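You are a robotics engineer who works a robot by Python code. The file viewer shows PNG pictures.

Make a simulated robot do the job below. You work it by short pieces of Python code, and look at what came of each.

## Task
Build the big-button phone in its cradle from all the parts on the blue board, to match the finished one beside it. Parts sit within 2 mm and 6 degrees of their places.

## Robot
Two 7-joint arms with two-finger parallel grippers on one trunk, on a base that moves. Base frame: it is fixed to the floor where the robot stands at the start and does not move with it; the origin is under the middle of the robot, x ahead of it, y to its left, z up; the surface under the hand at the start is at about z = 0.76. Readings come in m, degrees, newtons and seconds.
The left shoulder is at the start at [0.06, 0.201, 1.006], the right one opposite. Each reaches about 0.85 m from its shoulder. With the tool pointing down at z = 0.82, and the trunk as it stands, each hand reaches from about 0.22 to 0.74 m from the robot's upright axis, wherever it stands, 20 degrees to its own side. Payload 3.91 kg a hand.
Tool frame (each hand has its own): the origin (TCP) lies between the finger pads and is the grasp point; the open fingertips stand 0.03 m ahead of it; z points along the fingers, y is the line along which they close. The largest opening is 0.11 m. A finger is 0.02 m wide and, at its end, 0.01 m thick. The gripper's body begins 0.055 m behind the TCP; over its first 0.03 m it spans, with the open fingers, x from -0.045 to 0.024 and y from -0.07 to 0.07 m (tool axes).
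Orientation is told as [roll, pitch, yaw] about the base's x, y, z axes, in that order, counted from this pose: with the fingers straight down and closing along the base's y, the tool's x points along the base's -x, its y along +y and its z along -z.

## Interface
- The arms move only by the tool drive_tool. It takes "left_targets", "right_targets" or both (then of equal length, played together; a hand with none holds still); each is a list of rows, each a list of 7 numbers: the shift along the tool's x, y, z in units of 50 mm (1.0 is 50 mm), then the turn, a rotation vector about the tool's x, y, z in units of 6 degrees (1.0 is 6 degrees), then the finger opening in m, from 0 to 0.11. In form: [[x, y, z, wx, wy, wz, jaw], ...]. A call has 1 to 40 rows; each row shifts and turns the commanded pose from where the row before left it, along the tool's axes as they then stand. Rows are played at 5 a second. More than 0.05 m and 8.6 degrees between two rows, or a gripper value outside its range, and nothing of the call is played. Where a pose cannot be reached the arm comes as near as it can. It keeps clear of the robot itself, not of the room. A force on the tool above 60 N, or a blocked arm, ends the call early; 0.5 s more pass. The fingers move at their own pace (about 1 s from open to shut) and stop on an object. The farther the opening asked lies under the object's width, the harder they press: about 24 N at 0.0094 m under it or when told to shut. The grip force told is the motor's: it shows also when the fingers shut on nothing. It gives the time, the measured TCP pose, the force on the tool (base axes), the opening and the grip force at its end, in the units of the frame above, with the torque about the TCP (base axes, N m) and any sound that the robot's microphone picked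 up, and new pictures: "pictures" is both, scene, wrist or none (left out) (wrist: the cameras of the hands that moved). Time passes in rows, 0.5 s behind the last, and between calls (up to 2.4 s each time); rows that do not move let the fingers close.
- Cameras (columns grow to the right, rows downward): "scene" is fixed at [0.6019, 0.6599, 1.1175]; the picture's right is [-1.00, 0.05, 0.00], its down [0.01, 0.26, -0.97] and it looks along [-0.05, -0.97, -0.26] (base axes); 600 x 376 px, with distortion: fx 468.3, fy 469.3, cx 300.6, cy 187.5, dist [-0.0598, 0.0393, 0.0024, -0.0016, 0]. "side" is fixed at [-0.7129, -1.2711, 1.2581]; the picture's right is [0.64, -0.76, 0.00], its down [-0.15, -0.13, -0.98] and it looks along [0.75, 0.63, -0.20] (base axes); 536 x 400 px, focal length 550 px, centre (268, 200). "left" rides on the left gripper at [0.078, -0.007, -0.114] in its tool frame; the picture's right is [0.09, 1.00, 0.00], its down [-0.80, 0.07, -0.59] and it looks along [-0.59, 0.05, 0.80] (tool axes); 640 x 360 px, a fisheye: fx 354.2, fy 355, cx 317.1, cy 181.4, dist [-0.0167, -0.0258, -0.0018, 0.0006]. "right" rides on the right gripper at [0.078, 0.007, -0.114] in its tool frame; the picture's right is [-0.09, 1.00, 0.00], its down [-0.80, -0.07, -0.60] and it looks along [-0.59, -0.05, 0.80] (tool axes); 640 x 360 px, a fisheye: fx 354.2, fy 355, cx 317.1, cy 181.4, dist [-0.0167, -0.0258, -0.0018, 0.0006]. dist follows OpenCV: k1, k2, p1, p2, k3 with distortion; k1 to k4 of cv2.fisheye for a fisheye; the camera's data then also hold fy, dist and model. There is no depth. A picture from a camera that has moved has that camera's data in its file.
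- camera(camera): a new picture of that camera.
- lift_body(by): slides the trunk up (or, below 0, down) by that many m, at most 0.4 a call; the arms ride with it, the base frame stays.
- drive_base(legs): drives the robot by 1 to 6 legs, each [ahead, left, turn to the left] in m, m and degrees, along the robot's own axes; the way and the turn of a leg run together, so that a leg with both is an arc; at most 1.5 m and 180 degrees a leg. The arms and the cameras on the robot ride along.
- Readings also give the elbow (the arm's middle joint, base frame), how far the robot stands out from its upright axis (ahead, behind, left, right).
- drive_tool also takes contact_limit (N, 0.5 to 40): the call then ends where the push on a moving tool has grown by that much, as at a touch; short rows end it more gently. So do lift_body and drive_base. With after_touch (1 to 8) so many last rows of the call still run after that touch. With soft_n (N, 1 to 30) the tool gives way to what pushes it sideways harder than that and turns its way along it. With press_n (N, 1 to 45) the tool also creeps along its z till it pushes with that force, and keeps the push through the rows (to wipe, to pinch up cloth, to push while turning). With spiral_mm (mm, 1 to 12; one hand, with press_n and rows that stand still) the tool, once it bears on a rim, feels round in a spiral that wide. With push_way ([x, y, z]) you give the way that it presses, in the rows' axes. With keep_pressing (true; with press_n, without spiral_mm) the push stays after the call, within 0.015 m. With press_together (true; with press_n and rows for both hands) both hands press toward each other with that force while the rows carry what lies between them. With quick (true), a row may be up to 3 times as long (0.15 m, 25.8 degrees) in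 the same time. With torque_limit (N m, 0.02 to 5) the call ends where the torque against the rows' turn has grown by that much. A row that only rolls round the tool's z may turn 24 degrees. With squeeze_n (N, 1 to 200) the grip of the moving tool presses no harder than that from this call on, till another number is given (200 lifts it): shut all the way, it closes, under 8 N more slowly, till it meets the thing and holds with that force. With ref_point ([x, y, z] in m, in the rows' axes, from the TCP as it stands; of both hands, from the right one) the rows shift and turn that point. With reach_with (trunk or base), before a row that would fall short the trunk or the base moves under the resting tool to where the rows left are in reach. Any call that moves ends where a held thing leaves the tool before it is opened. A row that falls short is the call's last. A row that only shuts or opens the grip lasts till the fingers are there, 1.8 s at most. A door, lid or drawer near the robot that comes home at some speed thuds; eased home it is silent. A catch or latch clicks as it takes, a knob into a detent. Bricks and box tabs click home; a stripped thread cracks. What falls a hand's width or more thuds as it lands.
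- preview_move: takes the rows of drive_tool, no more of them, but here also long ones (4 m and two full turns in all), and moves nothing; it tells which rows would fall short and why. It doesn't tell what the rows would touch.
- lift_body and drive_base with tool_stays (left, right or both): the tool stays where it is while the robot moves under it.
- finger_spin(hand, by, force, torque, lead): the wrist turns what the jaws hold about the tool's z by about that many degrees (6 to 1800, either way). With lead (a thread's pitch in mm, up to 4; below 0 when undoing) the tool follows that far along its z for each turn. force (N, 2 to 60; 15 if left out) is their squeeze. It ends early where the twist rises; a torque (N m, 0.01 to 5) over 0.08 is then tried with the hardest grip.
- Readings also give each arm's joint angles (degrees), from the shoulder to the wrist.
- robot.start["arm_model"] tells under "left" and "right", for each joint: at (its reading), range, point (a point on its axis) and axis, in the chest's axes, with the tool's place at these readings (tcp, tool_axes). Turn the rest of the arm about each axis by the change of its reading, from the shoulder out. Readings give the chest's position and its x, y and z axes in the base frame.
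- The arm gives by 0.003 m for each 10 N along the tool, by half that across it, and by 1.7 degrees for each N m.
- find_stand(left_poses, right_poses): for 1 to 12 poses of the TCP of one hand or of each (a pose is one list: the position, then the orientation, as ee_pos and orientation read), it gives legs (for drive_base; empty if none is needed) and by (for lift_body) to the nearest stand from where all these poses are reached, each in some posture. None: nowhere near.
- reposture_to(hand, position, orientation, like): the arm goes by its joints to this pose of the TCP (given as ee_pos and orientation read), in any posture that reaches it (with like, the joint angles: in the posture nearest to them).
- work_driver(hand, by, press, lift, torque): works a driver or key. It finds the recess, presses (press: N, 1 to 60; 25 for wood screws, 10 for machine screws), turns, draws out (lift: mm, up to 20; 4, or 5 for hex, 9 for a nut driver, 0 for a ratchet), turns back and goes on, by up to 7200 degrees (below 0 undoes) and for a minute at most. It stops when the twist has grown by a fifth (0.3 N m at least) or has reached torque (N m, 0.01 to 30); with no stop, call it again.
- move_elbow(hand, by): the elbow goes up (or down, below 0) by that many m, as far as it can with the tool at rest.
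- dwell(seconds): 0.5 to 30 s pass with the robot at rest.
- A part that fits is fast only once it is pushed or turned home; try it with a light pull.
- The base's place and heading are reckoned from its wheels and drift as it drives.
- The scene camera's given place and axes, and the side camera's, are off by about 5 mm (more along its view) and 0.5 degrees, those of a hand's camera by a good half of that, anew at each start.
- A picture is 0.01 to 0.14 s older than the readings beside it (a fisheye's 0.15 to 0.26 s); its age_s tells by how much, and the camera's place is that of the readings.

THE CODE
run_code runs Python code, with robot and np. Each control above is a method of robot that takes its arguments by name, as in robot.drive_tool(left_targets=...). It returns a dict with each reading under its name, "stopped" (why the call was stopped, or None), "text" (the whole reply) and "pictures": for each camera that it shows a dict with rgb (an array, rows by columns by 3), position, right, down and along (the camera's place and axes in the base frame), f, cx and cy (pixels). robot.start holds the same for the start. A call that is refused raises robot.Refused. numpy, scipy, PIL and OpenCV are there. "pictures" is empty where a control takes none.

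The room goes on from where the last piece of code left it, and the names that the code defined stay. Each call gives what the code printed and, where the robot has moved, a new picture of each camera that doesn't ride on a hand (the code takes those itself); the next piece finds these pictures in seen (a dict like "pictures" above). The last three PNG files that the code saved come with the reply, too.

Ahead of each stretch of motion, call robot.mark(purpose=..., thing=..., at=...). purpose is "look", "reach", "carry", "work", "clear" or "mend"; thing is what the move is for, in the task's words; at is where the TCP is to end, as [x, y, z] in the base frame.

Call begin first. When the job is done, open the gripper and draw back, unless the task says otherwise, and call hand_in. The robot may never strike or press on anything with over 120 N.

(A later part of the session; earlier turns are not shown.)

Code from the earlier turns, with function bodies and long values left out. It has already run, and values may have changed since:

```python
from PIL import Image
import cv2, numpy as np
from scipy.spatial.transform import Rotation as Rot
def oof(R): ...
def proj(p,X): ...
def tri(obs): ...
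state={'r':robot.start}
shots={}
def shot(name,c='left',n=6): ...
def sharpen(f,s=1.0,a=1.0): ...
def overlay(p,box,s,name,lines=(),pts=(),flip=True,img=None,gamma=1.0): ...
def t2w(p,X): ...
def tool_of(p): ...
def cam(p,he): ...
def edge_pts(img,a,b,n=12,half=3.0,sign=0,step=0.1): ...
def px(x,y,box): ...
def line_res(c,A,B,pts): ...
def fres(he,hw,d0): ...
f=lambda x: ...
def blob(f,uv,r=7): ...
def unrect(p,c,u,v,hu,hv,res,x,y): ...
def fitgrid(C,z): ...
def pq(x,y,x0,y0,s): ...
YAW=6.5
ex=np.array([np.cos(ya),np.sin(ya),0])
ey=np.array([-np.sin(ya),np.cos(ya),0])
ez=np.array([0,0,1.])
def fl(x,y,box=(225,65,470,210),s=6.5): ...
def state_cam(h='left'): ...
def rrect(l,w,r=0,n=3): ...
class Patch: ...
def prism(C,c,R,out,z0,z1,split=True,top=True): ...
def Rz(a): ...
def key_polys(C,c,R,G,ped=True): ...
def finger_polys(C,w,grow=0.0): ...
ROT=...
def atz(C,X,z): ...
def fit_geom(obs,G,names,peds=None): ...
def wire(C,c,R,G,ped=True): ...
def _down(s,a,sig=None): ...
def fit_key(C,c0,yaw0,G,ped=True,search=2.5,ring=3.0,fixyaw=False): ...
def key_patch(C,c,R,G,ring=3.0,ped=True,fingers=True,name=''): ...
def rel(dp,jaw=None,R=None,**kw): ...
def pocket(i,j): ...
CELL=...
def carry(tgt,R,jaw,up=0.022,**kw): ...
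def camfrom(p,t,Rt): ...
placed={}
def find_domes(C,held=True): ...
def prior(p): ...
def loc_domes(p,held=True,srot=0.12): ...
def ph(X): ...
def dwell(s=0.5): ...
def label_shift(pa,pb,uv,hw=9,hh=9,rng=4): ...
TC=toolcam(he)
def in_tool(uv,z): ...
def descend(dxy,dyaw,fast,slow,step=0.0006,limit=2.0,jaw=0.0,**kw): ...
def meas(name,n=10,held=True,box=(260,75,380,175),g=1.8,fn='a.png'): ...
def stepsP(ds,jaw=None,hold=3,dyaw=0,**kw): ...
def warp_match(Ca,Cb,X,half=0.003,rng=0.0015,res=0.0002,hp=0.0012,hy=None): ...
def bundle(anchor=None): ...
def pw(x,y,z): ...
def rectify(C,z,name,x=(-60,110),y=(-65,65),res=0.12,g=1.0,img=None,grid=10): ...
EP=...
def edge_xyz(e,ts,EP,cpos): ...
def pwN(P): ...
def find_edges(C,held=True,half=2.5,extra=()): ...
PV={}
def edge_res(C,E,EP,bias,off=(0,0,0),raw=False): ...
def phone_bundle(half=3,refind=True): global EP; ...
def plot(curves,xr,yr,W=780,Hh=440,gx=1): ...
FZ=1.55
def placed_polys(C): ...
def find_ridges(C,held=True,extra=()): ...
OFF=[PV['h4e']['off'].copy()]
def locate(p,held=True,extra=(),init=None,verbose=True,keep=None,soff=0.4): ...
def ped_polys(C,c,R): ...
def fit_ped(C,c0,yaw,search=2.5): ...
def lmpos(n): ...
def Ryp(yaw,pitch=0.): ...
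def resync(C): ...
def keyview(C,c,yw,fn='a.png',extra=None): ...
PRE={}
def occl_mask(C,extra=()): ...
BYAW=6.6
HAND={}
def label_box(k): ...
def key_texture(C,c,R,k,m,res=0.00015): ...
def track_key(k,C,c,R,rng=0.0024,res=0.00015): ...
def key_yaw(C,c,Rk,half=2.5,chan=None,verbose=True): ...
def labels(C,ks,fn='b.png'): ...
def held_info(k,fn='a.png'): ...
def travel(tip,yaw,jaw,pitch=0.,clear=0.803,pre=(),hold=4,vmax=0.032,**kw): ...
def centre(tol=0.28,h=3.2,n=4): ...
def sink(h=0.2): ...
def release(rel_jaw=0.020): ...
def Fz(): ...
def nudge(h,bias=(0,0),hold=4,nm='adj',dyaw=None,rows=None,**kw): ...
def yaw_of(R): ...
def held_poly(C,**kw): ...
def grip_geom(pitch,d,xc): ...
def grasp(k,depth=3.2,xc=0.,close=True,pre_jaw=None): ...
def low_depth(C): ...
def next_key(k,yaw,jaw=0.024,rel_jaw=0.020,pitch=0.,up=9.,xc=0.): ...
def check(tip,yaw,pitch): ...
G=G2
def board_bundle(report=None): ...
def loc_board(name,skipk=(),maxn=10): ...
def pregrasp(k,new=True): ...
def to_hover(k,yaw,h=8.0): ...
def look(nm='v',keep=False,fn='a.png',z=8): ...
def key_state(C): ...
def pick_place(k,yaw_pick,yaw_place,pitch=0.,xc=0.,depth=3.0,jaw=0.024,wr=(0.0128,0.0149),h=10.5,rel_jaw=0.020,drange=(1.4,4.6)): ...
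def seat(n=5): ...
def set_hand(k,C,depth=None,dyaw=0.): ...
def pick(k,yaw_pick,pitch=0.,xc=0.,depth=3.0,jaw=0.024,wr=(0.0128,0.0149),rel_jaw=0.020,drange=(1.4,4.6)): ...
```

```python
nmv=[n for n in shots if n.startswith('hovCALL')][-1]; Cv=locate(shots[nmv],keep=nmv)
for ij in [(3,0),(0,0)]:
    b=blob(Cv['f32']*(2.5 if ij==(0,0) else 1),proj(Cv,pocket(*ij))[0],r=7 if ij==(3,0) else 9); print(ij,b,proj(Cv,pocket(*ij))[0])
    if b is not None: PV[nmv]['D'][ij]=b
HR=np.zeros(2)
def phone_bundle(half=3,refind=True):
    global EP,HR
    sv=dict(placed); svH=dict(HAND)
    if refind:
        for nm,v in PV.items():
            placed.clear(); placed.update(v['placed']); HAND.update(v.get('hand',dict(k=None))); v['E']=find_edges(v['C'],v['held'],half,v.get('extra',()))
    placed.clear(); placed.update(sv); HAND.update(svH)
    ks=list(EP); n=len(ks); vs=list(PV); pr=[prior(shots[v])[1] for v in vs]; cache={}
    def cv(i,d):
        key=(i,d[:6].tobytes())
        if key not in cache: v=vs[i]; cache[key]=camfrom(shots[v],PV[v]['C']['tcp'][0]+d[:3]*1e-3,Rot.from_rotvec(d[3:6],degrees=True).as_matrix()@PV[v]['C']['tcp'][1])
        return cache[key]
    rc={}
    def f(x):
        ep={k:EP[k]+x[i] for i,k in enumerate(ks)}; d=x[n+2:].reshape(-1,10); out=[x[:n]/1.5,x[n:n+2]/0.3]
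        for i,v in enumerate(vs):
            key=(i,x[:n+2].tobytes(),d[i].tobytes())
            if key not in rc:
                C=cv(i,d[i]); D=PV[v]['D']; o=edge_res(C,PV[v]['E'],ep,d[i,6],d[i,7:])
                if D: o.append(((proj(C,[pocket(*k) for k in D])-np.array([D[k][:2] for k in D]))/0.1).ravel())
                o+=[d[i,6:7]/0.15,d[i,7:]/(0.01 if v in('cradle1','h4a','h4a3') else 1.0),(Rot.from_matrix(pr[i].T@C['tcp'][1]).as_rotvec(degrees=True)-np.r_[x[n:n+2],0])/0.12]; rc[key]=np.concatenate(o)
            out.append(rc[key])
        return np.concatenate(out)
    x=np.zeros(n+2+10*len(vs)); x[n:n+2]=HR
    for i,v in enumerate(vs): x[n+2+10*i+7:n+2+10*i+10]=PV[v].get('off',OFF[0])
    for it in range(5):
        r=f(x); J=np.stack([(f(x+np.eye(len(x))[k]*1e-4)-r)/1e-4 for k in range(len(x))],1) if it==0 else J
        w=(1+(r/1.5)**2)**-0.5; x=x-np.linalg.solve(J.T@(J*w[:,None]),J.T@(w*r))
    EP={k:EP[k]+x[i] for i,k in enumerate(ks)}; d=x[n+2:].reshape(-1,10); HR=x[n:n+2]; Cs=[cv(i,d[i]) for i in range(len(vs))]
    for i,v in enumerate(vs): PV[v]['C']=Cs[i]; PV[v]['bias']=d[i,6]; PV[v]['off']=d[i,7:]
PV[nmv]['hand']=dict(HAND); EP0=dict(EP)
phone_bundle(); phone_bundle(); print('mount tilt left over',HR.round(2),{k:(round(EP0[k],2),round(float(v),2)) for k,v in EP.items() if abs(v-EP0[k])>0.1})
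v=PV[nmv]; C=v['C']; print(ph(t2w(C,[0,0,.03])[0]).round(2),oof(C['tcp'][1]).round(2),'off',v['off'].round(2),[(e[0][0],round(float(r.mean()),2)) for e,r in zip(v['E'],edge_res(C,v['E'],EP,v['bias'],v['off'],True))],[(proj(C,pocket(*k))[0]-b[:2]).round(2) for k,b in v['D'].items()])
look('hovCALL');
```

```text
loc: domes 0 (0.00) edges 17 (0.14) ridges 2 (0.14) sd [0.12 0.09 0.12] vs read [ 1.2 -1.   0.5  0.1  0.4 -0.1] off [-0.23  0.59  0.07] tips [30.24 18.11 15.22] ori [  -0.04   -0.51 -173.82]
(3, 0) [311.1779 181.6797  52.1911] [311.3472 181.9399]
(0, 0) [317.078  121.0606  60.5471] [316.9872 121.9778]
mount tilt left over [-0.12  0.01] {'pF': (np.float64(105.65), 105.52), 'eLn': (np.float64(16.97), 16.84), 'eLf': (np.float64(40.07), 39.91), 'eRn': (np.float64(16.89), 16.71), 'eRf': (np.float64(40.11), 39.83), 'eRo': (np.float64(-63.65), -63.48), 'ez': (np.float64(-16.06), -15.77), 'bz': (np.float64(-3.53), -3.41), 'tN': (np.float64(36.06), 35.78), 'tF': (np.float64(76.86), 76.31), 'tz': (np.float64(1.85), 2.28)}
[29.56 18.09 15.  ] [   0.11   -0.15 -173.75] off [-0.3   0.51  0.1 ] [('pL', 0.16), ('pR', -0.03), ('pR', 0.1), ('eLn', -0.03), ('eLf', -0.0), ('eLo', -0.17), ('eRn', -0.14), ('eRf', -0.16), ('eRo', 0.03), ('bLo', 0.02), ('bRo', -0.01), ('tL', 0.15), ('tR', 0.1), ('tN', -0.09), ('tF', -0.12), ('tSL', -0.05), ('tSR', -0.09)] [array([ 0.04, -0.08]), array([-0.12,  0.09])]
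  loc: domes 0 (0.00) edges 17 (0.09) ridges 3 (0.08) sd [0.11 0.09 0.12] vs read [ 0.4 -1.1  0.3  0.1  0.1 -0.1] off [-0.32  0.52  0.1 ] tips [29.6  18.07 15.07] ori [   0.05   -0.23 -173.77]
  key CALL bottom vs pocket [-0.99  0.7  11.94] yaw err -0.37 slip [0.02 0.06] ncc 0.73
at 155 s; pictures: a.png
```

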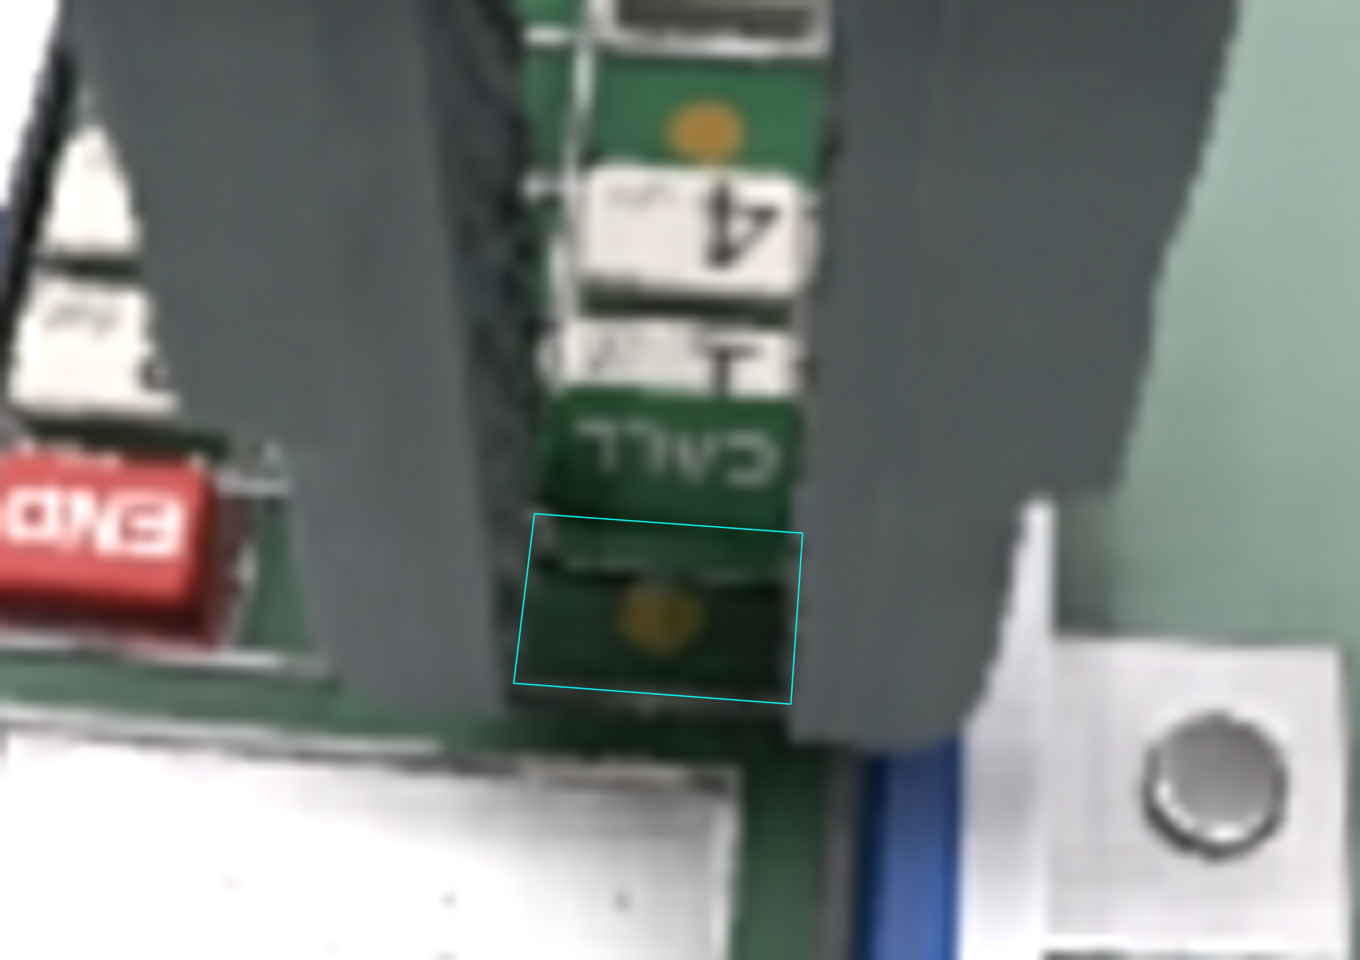

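```python
Cc=HAND['C']; t,R=Cc['tcp']; c=t+R@HAND['c']; a=fit_key(Cc,c,BYAW+180,G,search=0,fixyaw=True); print('model fit vs label',R.T@(a[0]-c)*1e3,a[2])
dx=(R.T@(a[0]-c))[0]
if abs(dx)<0.0008: HAND['c']=HAND['c']+np.array([dx*0.5,0,0])
PRE['CALL']=(Cc,t+R@HAND['c'],BYAW+180)   # from now on track the label against the closed-grip picture
look('hovCALL'); seat()
```

```text
model fit vs label [ 0.1433 -0.0908 -0.0006] 5.024515231006242
  loc: domes 0 (0.00) edges 17 (0.09) ridges 3 (0.08) sd [0.11 0.09 0.12] vs read [ 0.4 -1.1  0.3  0.1  0.1 -0.1] off [-0.33  0.51  0.1 ] tips [29.6  18.07 15.07] ori [   0.05   -0.24 -173.77]
  key CALL bottom vs pocket [-0.91  0.71 11.93] yaw err -0.37 slip [0.01 0.01] ncc 0.96
t 156.1 F [0.35 0.12 1.02] w 0.0142  []
  loc: domes 0 (0.00) edges 17 (0.09) ridges 1 (0.12) sd [0.11 0.07 0.12] vs read [-0.4 -0.6  0.9 -0.   0.2 -0.1] off [-0.34  0.46  0.11] tips [29.55 17.74  5.56] ori [   0.09   -0.24 -173.74]
  key CALL bottom vs pocket [-0.98  0.38  2.42] yaw err -0.34 slip [-0.01  0.  ] ncc 0.96
  asked [ 0.55 -0.42 -9.23] err [-0.61  0.09 -0.28]
t 157.2 F [-0.83  0.31  3.85] w 0.0142  []
  loc: domes 0 (0.00) edges 17 (0.08) ridges 1 (0.15) sd [0.09 0.07 0.11] vs read [ 0.4 -0.5  0.5  0.   0.1 -0.1] off [-0.32  0.48  0.05] tips [30.35 17.62  4.03] ori [   0.03   -0.33 -173.82]
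  key CALL bottom vs pocket [-0.18  0.3   0.9 ] yaw err -0.42 slip [-0.01  0.04] ncc 0.93
  asked [ 0.98 -0.38 -2.52] err [-0.18  0.3   1.  ]
t 158.3 F [-0.46  0.8   3.41] w 0.0142  []
  loc: domes 0 (0.00) edges 17 (0.06) ridges 1 (0.22) sd [0.1  0.07 0.12] vs read [ 0.5 -0.5  0.5  0.1  0.1 -0.1] off [-0.37  0.48  0.08] tips [30.56 17.5   4.06] ori [  -0.01   -0.38 -173.81]
  key CALL bottom vs pocket [0.02 0.17 0.94] yaw err -0.41 slip [-0.01  0.04] ncc 0.93
  asked [ 0.26 -0.43  0.17] err [-0.06  0.3  -0.13]
t 159.4 F [0.1  0.65 3.49] w 0.0142  []
  loc: domes 0 (0.00) edges 17 (0.07) ridges 1 (0.20) sd [0.11 0.07 0.12] vs read [ 0.5 -0.5  0.6  0.1  0.2 -0.1] off [-0.37  0.46  0.12] tips [30.67 17.42  4.07] ori [   0.02   -0.38 -173.78]
  key CALL bottom vs pocket [0.13 0.09 0.94] yaw err -0.38 slip [-0.01  0.03] ncc 0.94
  asked [-0.03 -0.32  0.03] err [ 0.14  0.24 -0.03]
t 160.5 F [-0.26  0.38  2.97] w 0.0142  []
  loc: domes 0 (0.00) edges 17 (0.09) ridges 1 (0.18) sd [0.11 0.07 0.12] vs read [ 0.5 -0.5  0.6  0.1  0.2 -0.1] off [-0.41  0.45  0.12] tips [30.74 17.36  4.06] ori [   0.02   -0.37 -173.76]
  key CALL bottom vs pocket [0.2  0.03 0.93] yaw err -0.36 slip [-0.01  0.03] ncc 0.94
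  asked [-0.25 -0.18  0.06] err [ 0.32  0.12 -0.07]
t 161.6 F [0.79 0.68 2.12] w 0.0142  []
  loc: domes 0 (0.00) edges 17 (0.08) ridges 1 (0.18) sd [0.1  0.07 0.12] vs read [-0.3 -0.7  1.   0.1  0.2 -0.1] off [-0.38  0.44  0.14] tips [30.69 17.32  4.08] ori [   0.03   -0.28 -173.74]
  key CALL bottom vs pocket [ 0.17 -0.02  0.95] yaw err -0.34 slip [0.   0.03] ncc 0.94
  asked [-0.35 -0.06 -0.1 ] err [0.32 0.01 0.12]
NOT YET
at 162 s; pictures: scene, side, a.png
```

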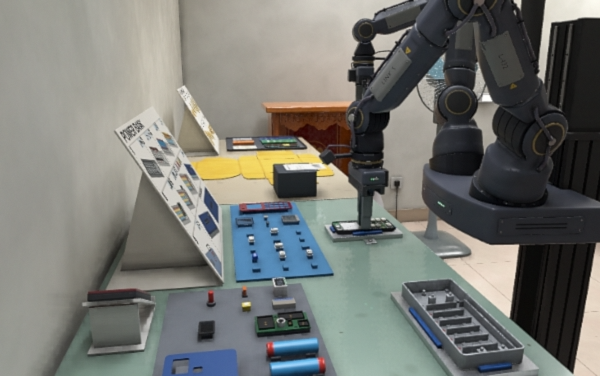

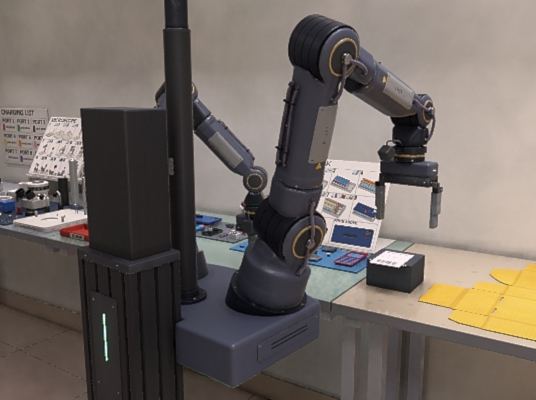

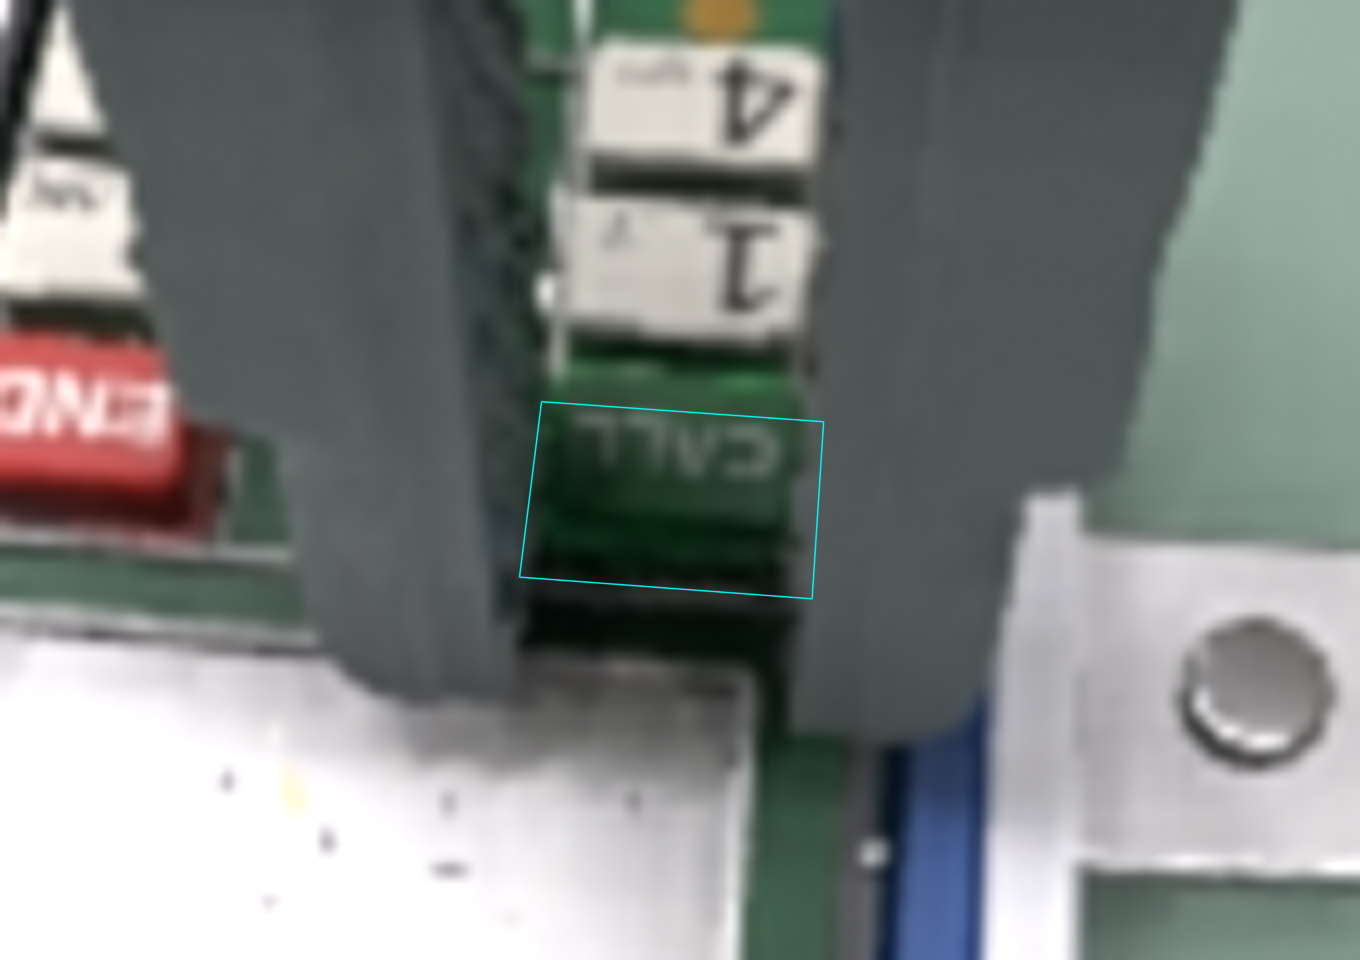

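```python
q=shot('callchk',n=40); Cq=locate(q); t,R=Cq['tcp']; u,v=proj(TC,HAND['c'])[0].astype(int); box=(u-28,v-30,u+28,v+34)
hv=shots[[n for n in shots if n.startswith('hovCALL')][-1]]
o=rrect(11.9,16.9); o=np.vstack([o,o[:1]]); pk=[(proj(Cq,pocket(0,0)+np.c_[o,np.full(5,FZ)]@np.array([ex,ey,ez])/1e3),(0,255,255))]
w=wire(Cq,t+R@HAND['c'],R@HAND['R'],G,False)+wire(Cq,pocket(1,0)+ez*0.006,Rz(YAW),G,False)[:1]
a=overlay(q,box,9,None,img=q['f32']*2.6,gamma=0.7); b=overlay(hv,box,9,None,img=hv['f32']*2.6,gamma=0.7); c=overlay(q,box,9,None,w+pk,img=q['f32']*2.6,gamma=0.7)
Image.fromarray(np.hstack([a,b,c])).save('a.png')
for k in ['1','4','END']:
    if k in PRE:
        for z in(6.0,):
            cc,sc=track_key(k,Cq,pocket(*CELL[k])+ez*z/1e3,Rz(YAW),rng=0.0015); print(k,(ph(cc)-ph(pocket(*CELL[k]))).round(2),round(sc,2))
print(state['r']['left_torque'],Fz())
```

```text
loc: domes 0 (0.00) edges 17 (0.08) ridges 1 (0.18) sd [0.1  0.07 0.12] vs read [-0.3 -0.7  1.   0.1  0.2 -0.1] off [-0.38  0.44  0.14] tips [30.69 17.32  4.08] ori [   0.03   -0.29 -173.74]
1 [-1.27 -0.65  6.  ] 0.91
4 [-1.32 -0.54  6.  ] 0.9
END [-0.94 -0.67  6.  ] 0.88
[-0.03, -0.01, 0.01] [0.79 0.68 2.12]
at 162 s; pictures: a.png
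```

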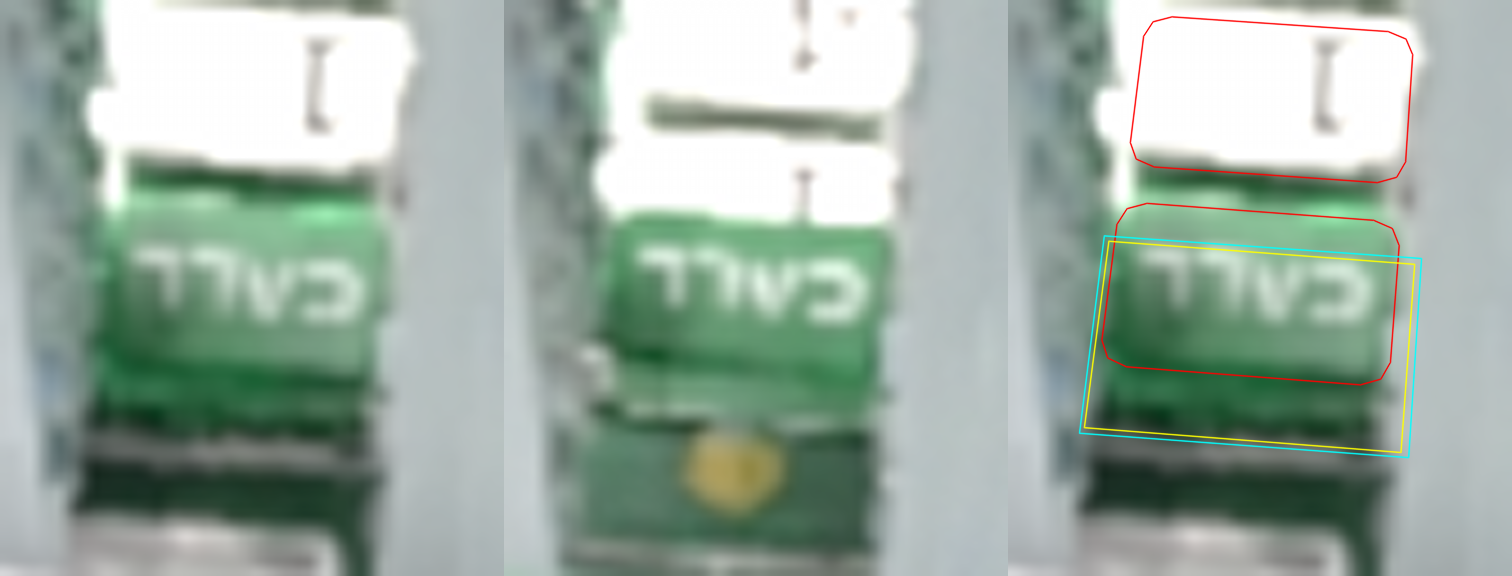

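```python
fw=[n for n in shots if n.startswith('hov1_')][-1]; svH=dict(HAND); svp=dict(placed); so=OFF[0].copy(); HAND['k']=None; placed.pop('1')
Cf=locate(shots[fw]); HAND.update(svH); placed.update(svp); OFF[0]=so
Cr=locate(hv,verbose=False); OFF[0]=so
for k in ['4','END','3','6','9']:
    out=[]
    for Cx in(Cf,Cr,Cq):
        cc,sc=track_key(k,Cx,pocket(*CELL[k])+ez*0.0063,Rz(YAW),rng=0.0021); out.append((Cx,proj(Cx,cc)[0],sc,(ph(cc)-ph(pocket(*CELL[k]))).round(2)))
    X,e=tri([o[:2] for o in out if o[2]>0.8]) if sum(o[2]>0.8 for o in out)>1 else (np.zeros(3),0)
    print(k,[(o[3][:2].tolist(),round(o[2],2)) for o in out],(ph(X)-ph(pocket(*CELL[k]))).round(2),e)
```

```text
loc: domes 4 (0.05) edges 18 (0.09) ridges 6 (0.07) sd [0.07 0.07 0.1 ] vs read [ 0.3  0.2  0.5  0.   0.  -0. ] off [-0.35  0.52  0.1 ] tips [16.02 19.05 10.38] ori [-0.13  0.09  6.18]
4 [([-0.07, -0.42], 0.96), ([-0.81, -0.45], 0.9), ([-1.12, -0.52], 0.9)] [-0.38 -0.45  7.09] [array([-0.,  0.]), array([0. , 0.2]), array([-0.1, -0.2])]
END [([0.13, -0.45], 0.84), ([-0.73, -0.53], 0.85), ([-0.77, -0.58], 0.88)] [-0.31 -0.31  7.08] [array([-0.,  0.]), array([0., 0.]), array([-0.1, -0. ])]
3 [([-0.03, 0.0], 0.97), ([-1.05, 0.05], 0.49), ([-1.11, 0.06], 0.5)] [-359.99  365.6  -778.9 ] 0
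6 [([0.41, -0.41], 0.96), ([1.01, 1.18], 0.13), ([1.53, 1.75], 0.25)] [-347.49  365.6  -778.9 ] 0
9 [([0.26, 0.12], 0.98), ([-1.35, 1.02], 0.35), ([-1.87, -0.46], 0.28)] [-334.99  365.6  -778.9 ] 0
at 162 s; pictures: none, as the robot has not moved
```

```python
nudge(HAND['d'][2]-0.4,bias=(0.85,0.0));
```

```text
t 162.7 F [0.65 0.16 1.73] w 0.0142  []
  loc: domes 0 (0.00) edges 17 (0.08) ridges 1 (0.20) sd [0.1  0.07 0.12] vs read [-0.2 -0.7  1.   0.1  0.2 -0.1] off [-0.3   0.44  0.12] tips [30.69 17.3   4.07] ori [   0.05   -0.29 -173.74]
  key CALL bottom vs pocket [ 0.16 -0.04  0.94] yaw err -0.34 slip [-0.    0.03] ncc 0.94
  asked [ 0.68  0.02 -0.4 ] err [-0.69 -0.04  0.38]
at 163 s; pictures: scene, side, a.png
```

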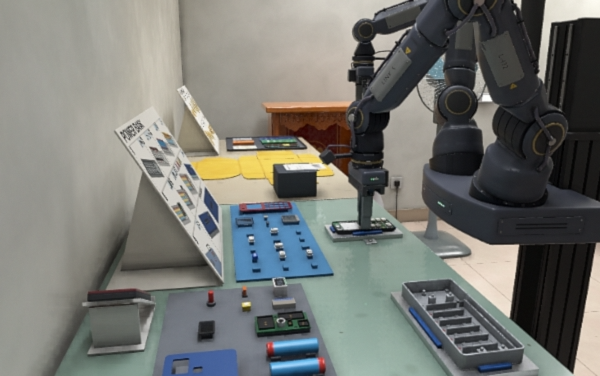

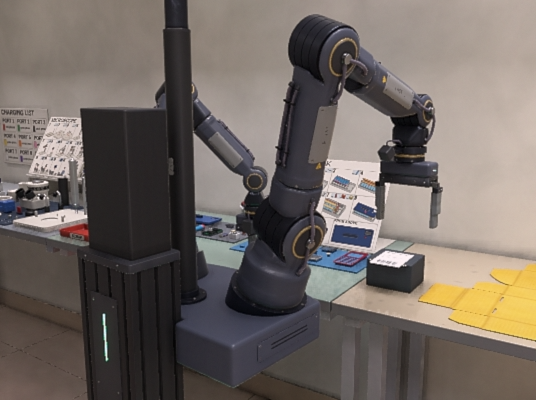

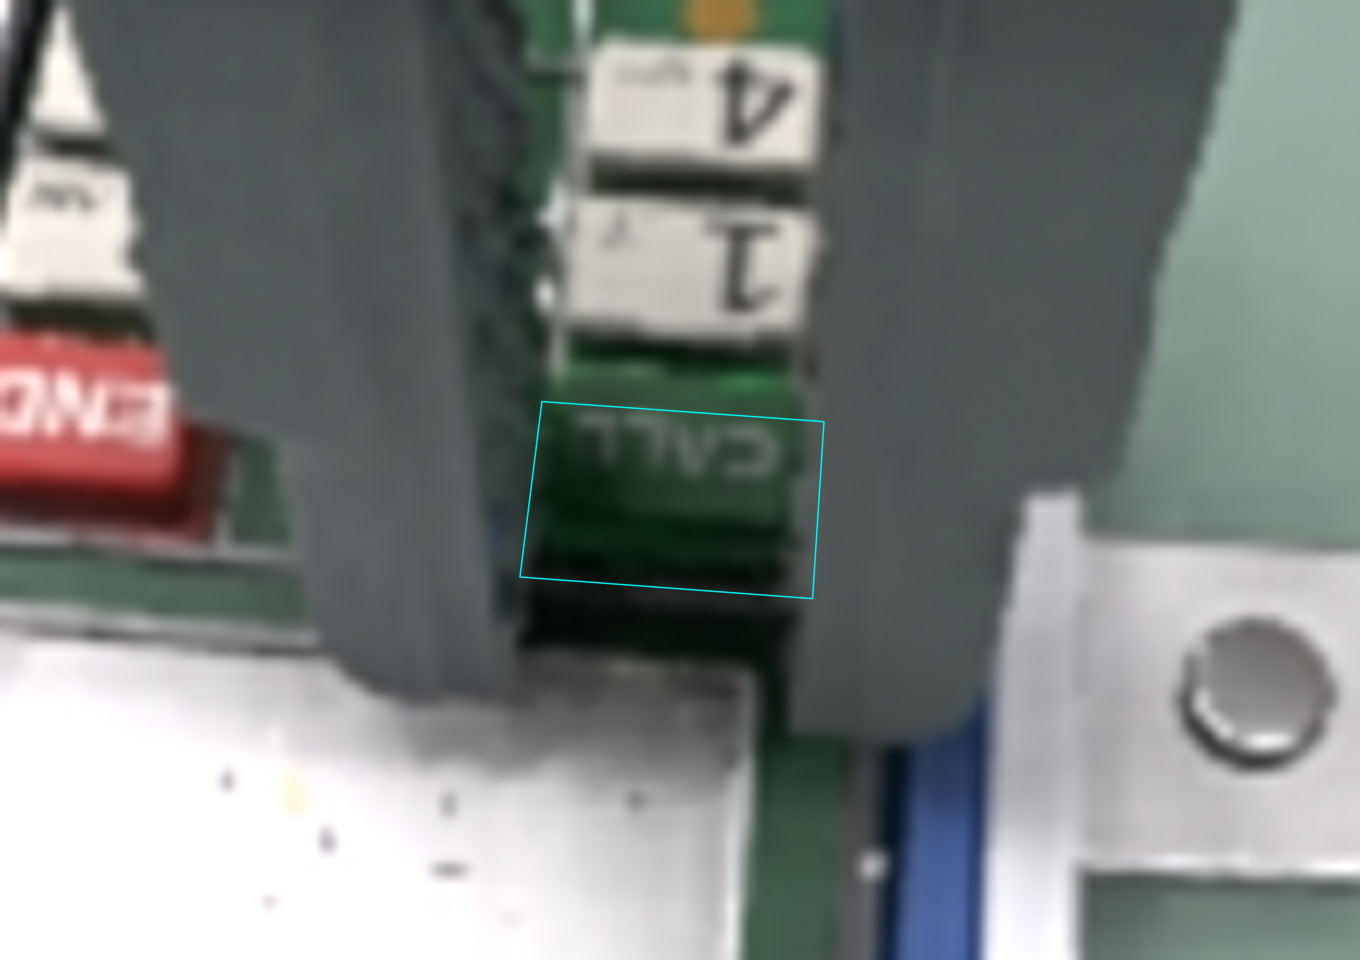

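```python
nudge(HAND['d'][2]-0.4,bias=(0.95,0.0));
```

```text
t 163.8 F [-1.47  0.39  4.95] w 0.0142  []
  loc: domes 0 (0.00) edges 17 (0.07) ridges 1 (0.12) sd [0.1  0.07 0.12] vs read [-0.2 -0.3  0.8  0.   0.1 -0. ] off [-0.35  0.43  0.1 ] tips [30.8  17.22  3.96] ori [   0.03   -0.37 -173.75]
  key CALL bottom vs pocket [ 0.26 -0.11  0.83] yaw err -0.35 slip [-0.01  0.04] ncc 0.93
  asked [ 0.79  0.04 -0.4 ] err [-0.69 -0.11  0.3 ]
at 164 s; pictures: scene, side, a.png
```

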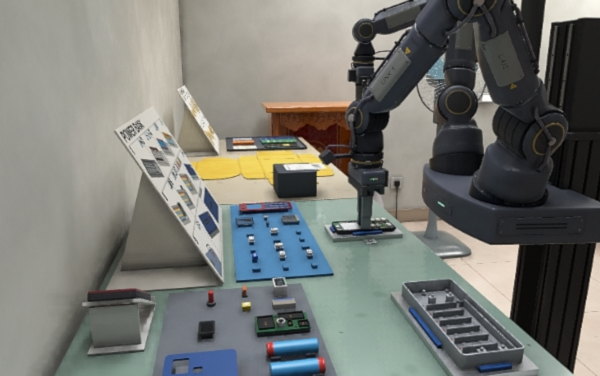

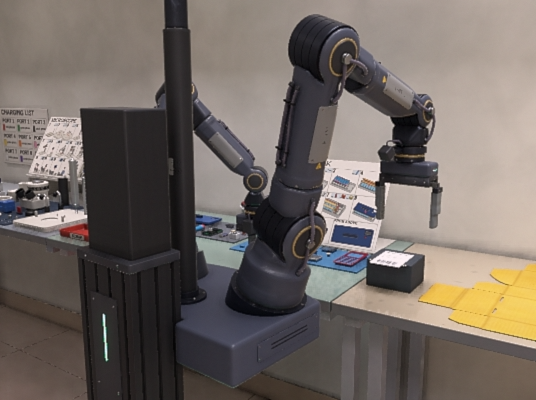

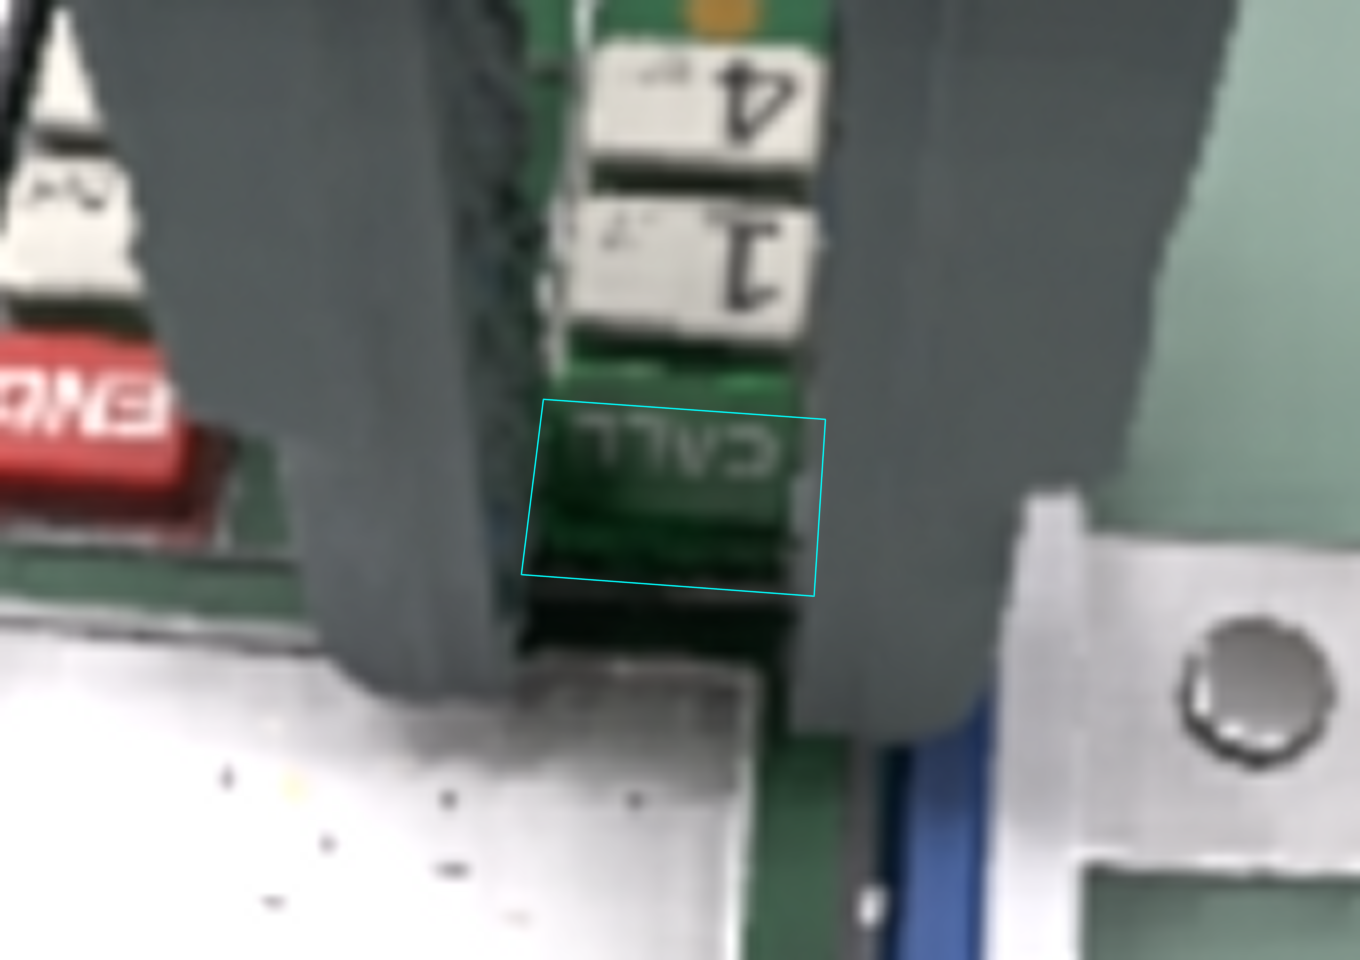

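```python
nudge(HAND['d'][2]+0.4,bias=(1.0,0.0));
```

```text
t 164.9 F [-1.29  0.76  2.51] w 0.0142  []
  loc: domes 0 (0.00) edges 17 (0.10) ridges 2 (0.37) sd [0.08 0.07 0.11] vs read [-0.3 -1.5  0.5  0.1  0.  -0. ] off [-0.8   0.41  0.07] tips [31.71 17.15  3.88] ori [   0.05   -0.01 -173.73]
  key CALL bottom vs pocket [ 1.2  -0.18  0.72] yaw err -0.33 slip [-0.    0.04] ncc 0.93
  asked [0.74 0.11 0.4 ] err [ 0.2  -0.18 -0.51]
at 165 s; pictures: scene, side, a.png
```

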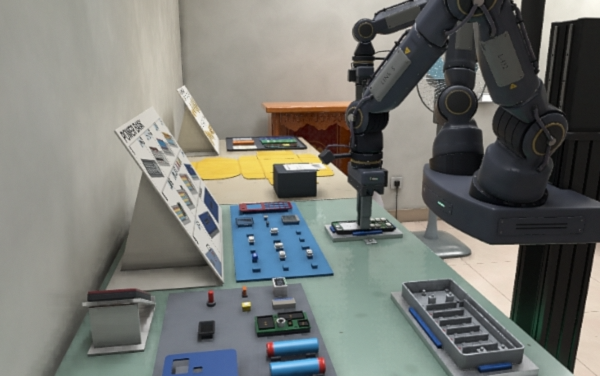

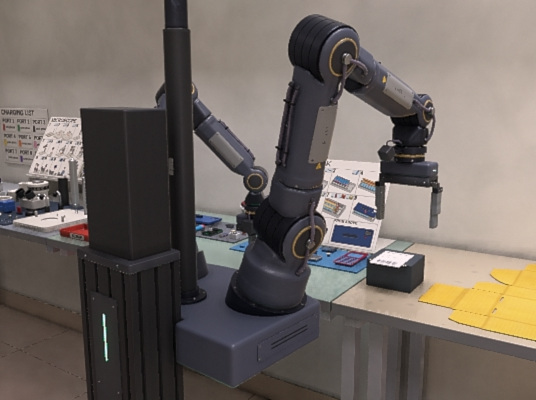

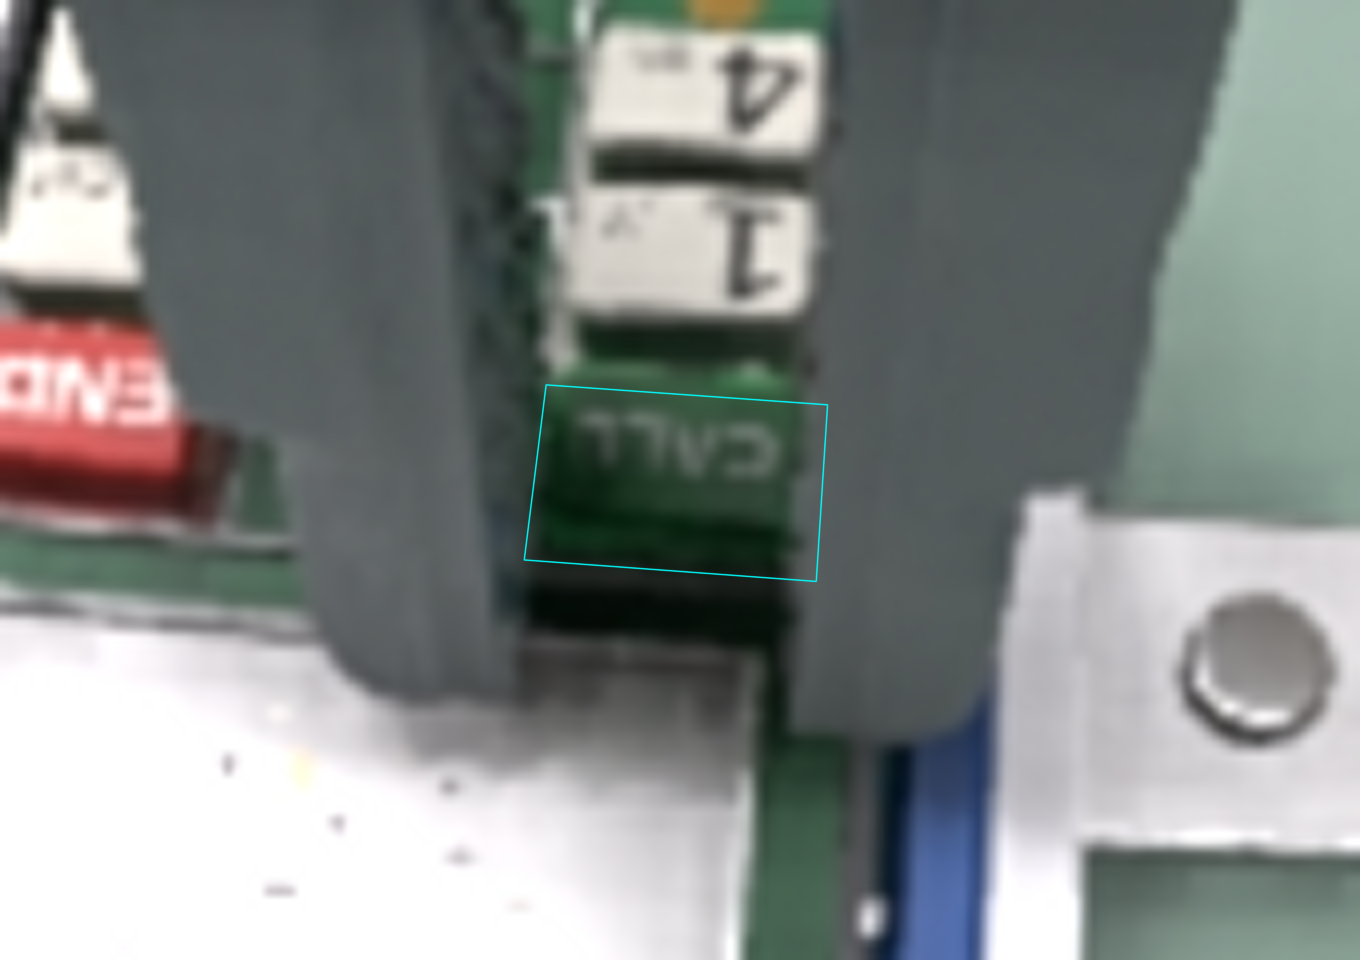

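```python
import inspect, time
C=look('callchk')
print(HAND['d'],HAND['depth'],HAND['slip'])
Image.fromarray(np.uint8(np.clip(cv2.resize(C['f32'],None,fx=2.5,fy=2.5,interpolation=cv2.INTER_CUBIC)*1.3,0,255))).save('full.png')
print(list(shots.keys()))
```

```text
loc: domes 0 (0.00) edges 17 (0.09) ridges 2 (0.39) sd [0.09 0.07 0.11] vs read [-0.3 -1.5  0.5  0.1  0.  -0. ] off [-0.81  0.41  0.07] tips [31.71 17.15  3.88] ori [   0.05   -0.02 -173.73]
  key CALL bottom vs pocket [ 1.2  -0.18  0.73] yaw err -0.33 slip [-0.    0.04] ncc 0.93
[ 1.1972 -0.1833  0.7265] 3.1793548593239684 0.038326144406266964
['L0', 'R0', 'model', 'board1', 'cradle1', 'k4a', 'k4b', 'k4c', 'h4a', 'h4a2', 'h4a3', 'h4b', 'h4c', 'h4d', 'h4e', 'pre6', 'cl6', 'hov6_1', 'adj_2', 'rest_3', 'adj_4', 'adj_5', 'pre*', 'cl*', 'hov*_6', 'adj_7', 'adj_8', 'adj_9', 'adj_10', 'adj_11', 'pre#', 'cl#', 'hov#_12', 'adj_13', 'adj_14', 'adj_15', 'adj_16', 'rest_17', 'rest_18', 'rest_19', 'adj_20', 'adj_21', 'pre9', 'cl9', 'hov9_22', 'hov9_23', 'adj_24', 'adj_25', 'adj_26', 'adj_27', 'pre3', 'cl3', 'hov3_28', 'adj_29', 'adj_30', 'adj_31', 'preEND', 'clEND', 'hovEND_32', 'adj_33', 'adj_34', 'adj_35', 'adj_36', 'pre1', 'cl1', 'hov1_37', 'adj_38', 'adj_39', 'preCALL', 'clCALL', 'hovCALL_40', 'hovCALL_41', 'hovCALL_42', 'adj_43', 'adj_44', 'adj_45', 'adj_46', 'adj_47', 'adj_48', 'callchk', 'adj_49', 'adj_50', 'adj_51', 'callchk_52']
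at 165 s; pictures: a.png, full.png
```

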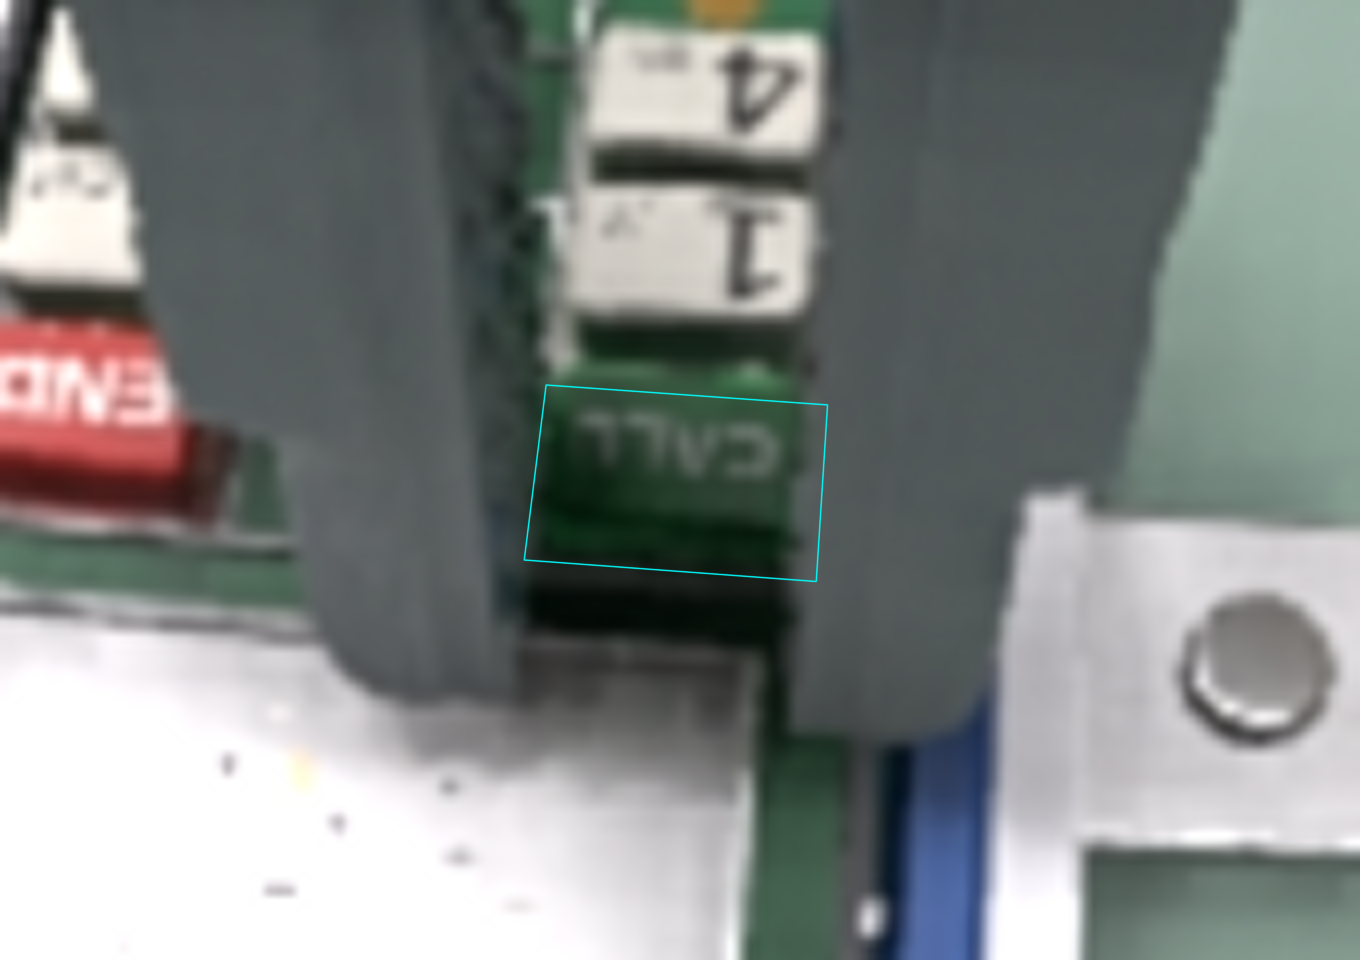

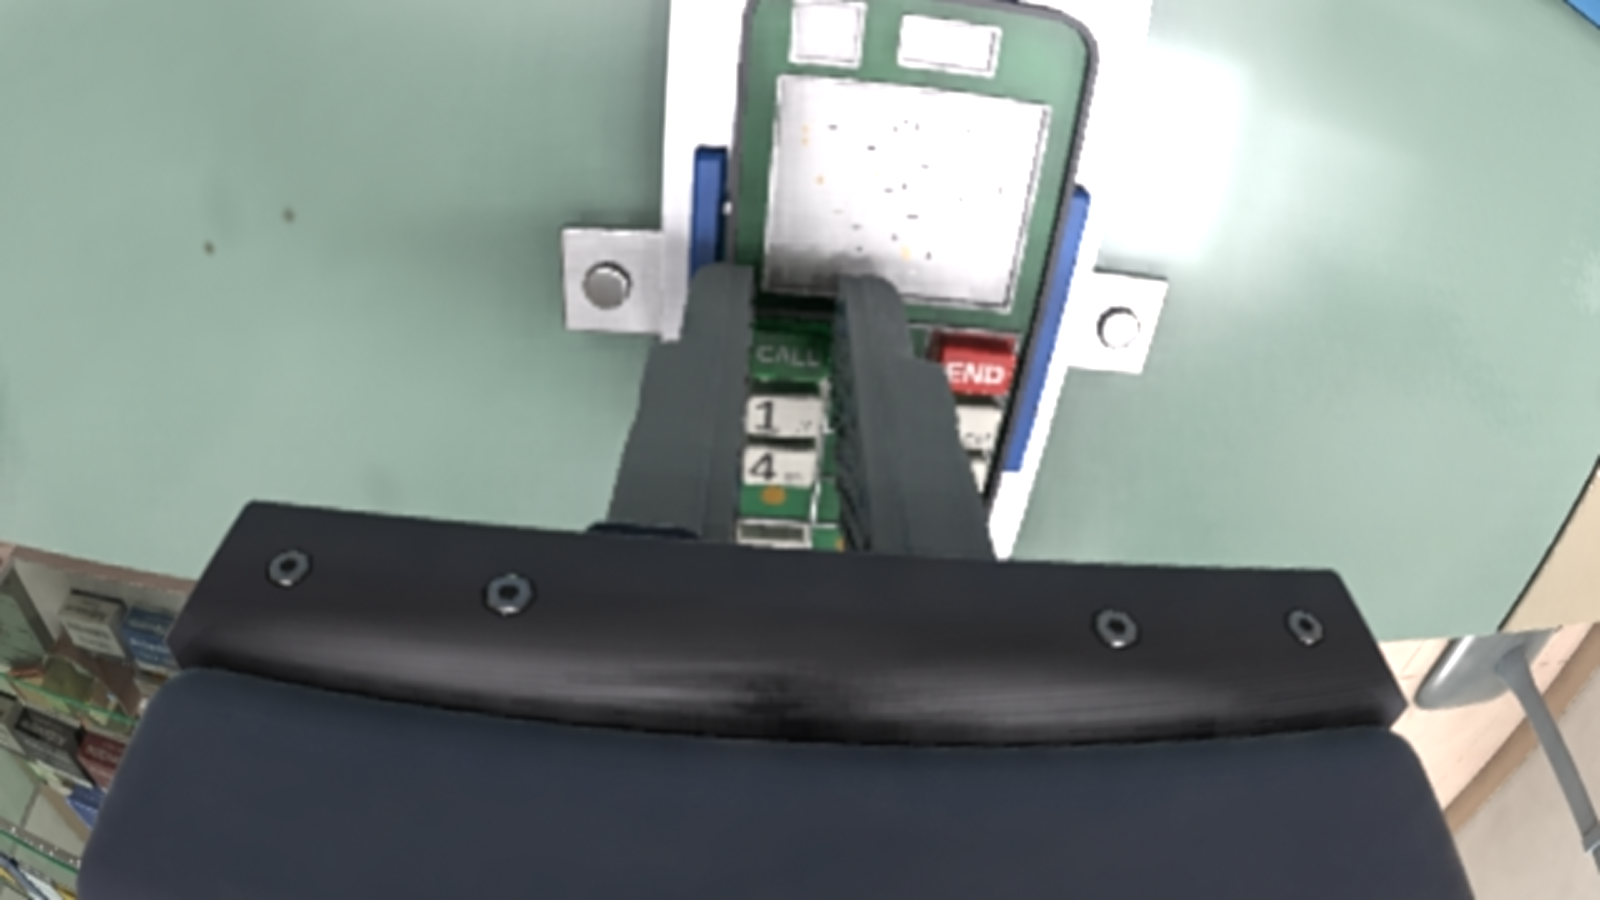

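```python
C=HAND['last']
def keygrid(C,z=7.08,fn='b.png',x=(-35,42),y=(-32,32),res=0.06,g=1.3,gamma=1.0,cap=(14.5,9.6)):
    img=255*(np.clip(sharpen(C['f32'],1,.8)*g,0,255)/255)**gamma
    im=rectify(C,z,None,x=x,y=y,res=res,img=img.astype(np.float32))
    for k in CELL:
        c=ph(pocket(*CELL[k])); o=rrect(cap[1],cap[0]); o=np.vstack([o,o[:1]])+c[:2]
        uv=np.c_[(y[1]-o[:,1])/res,(x[1]-o[:,0])/res]
        cv2.polylines(im,[np.round(uv*16).astype(np.int32)],False,(0,255,255),1,cv2.LINE_AA,4)
    if fn: Image.fromarray(im).save(fn)
    return im
keygrid(C,x=(-10,42),gamma=0.7);
print(Fz(), state['r']['left_width'])
```

```text
[-1.29  0.76  2.51] 0.0142
at 165 s; pictures: b.png
```

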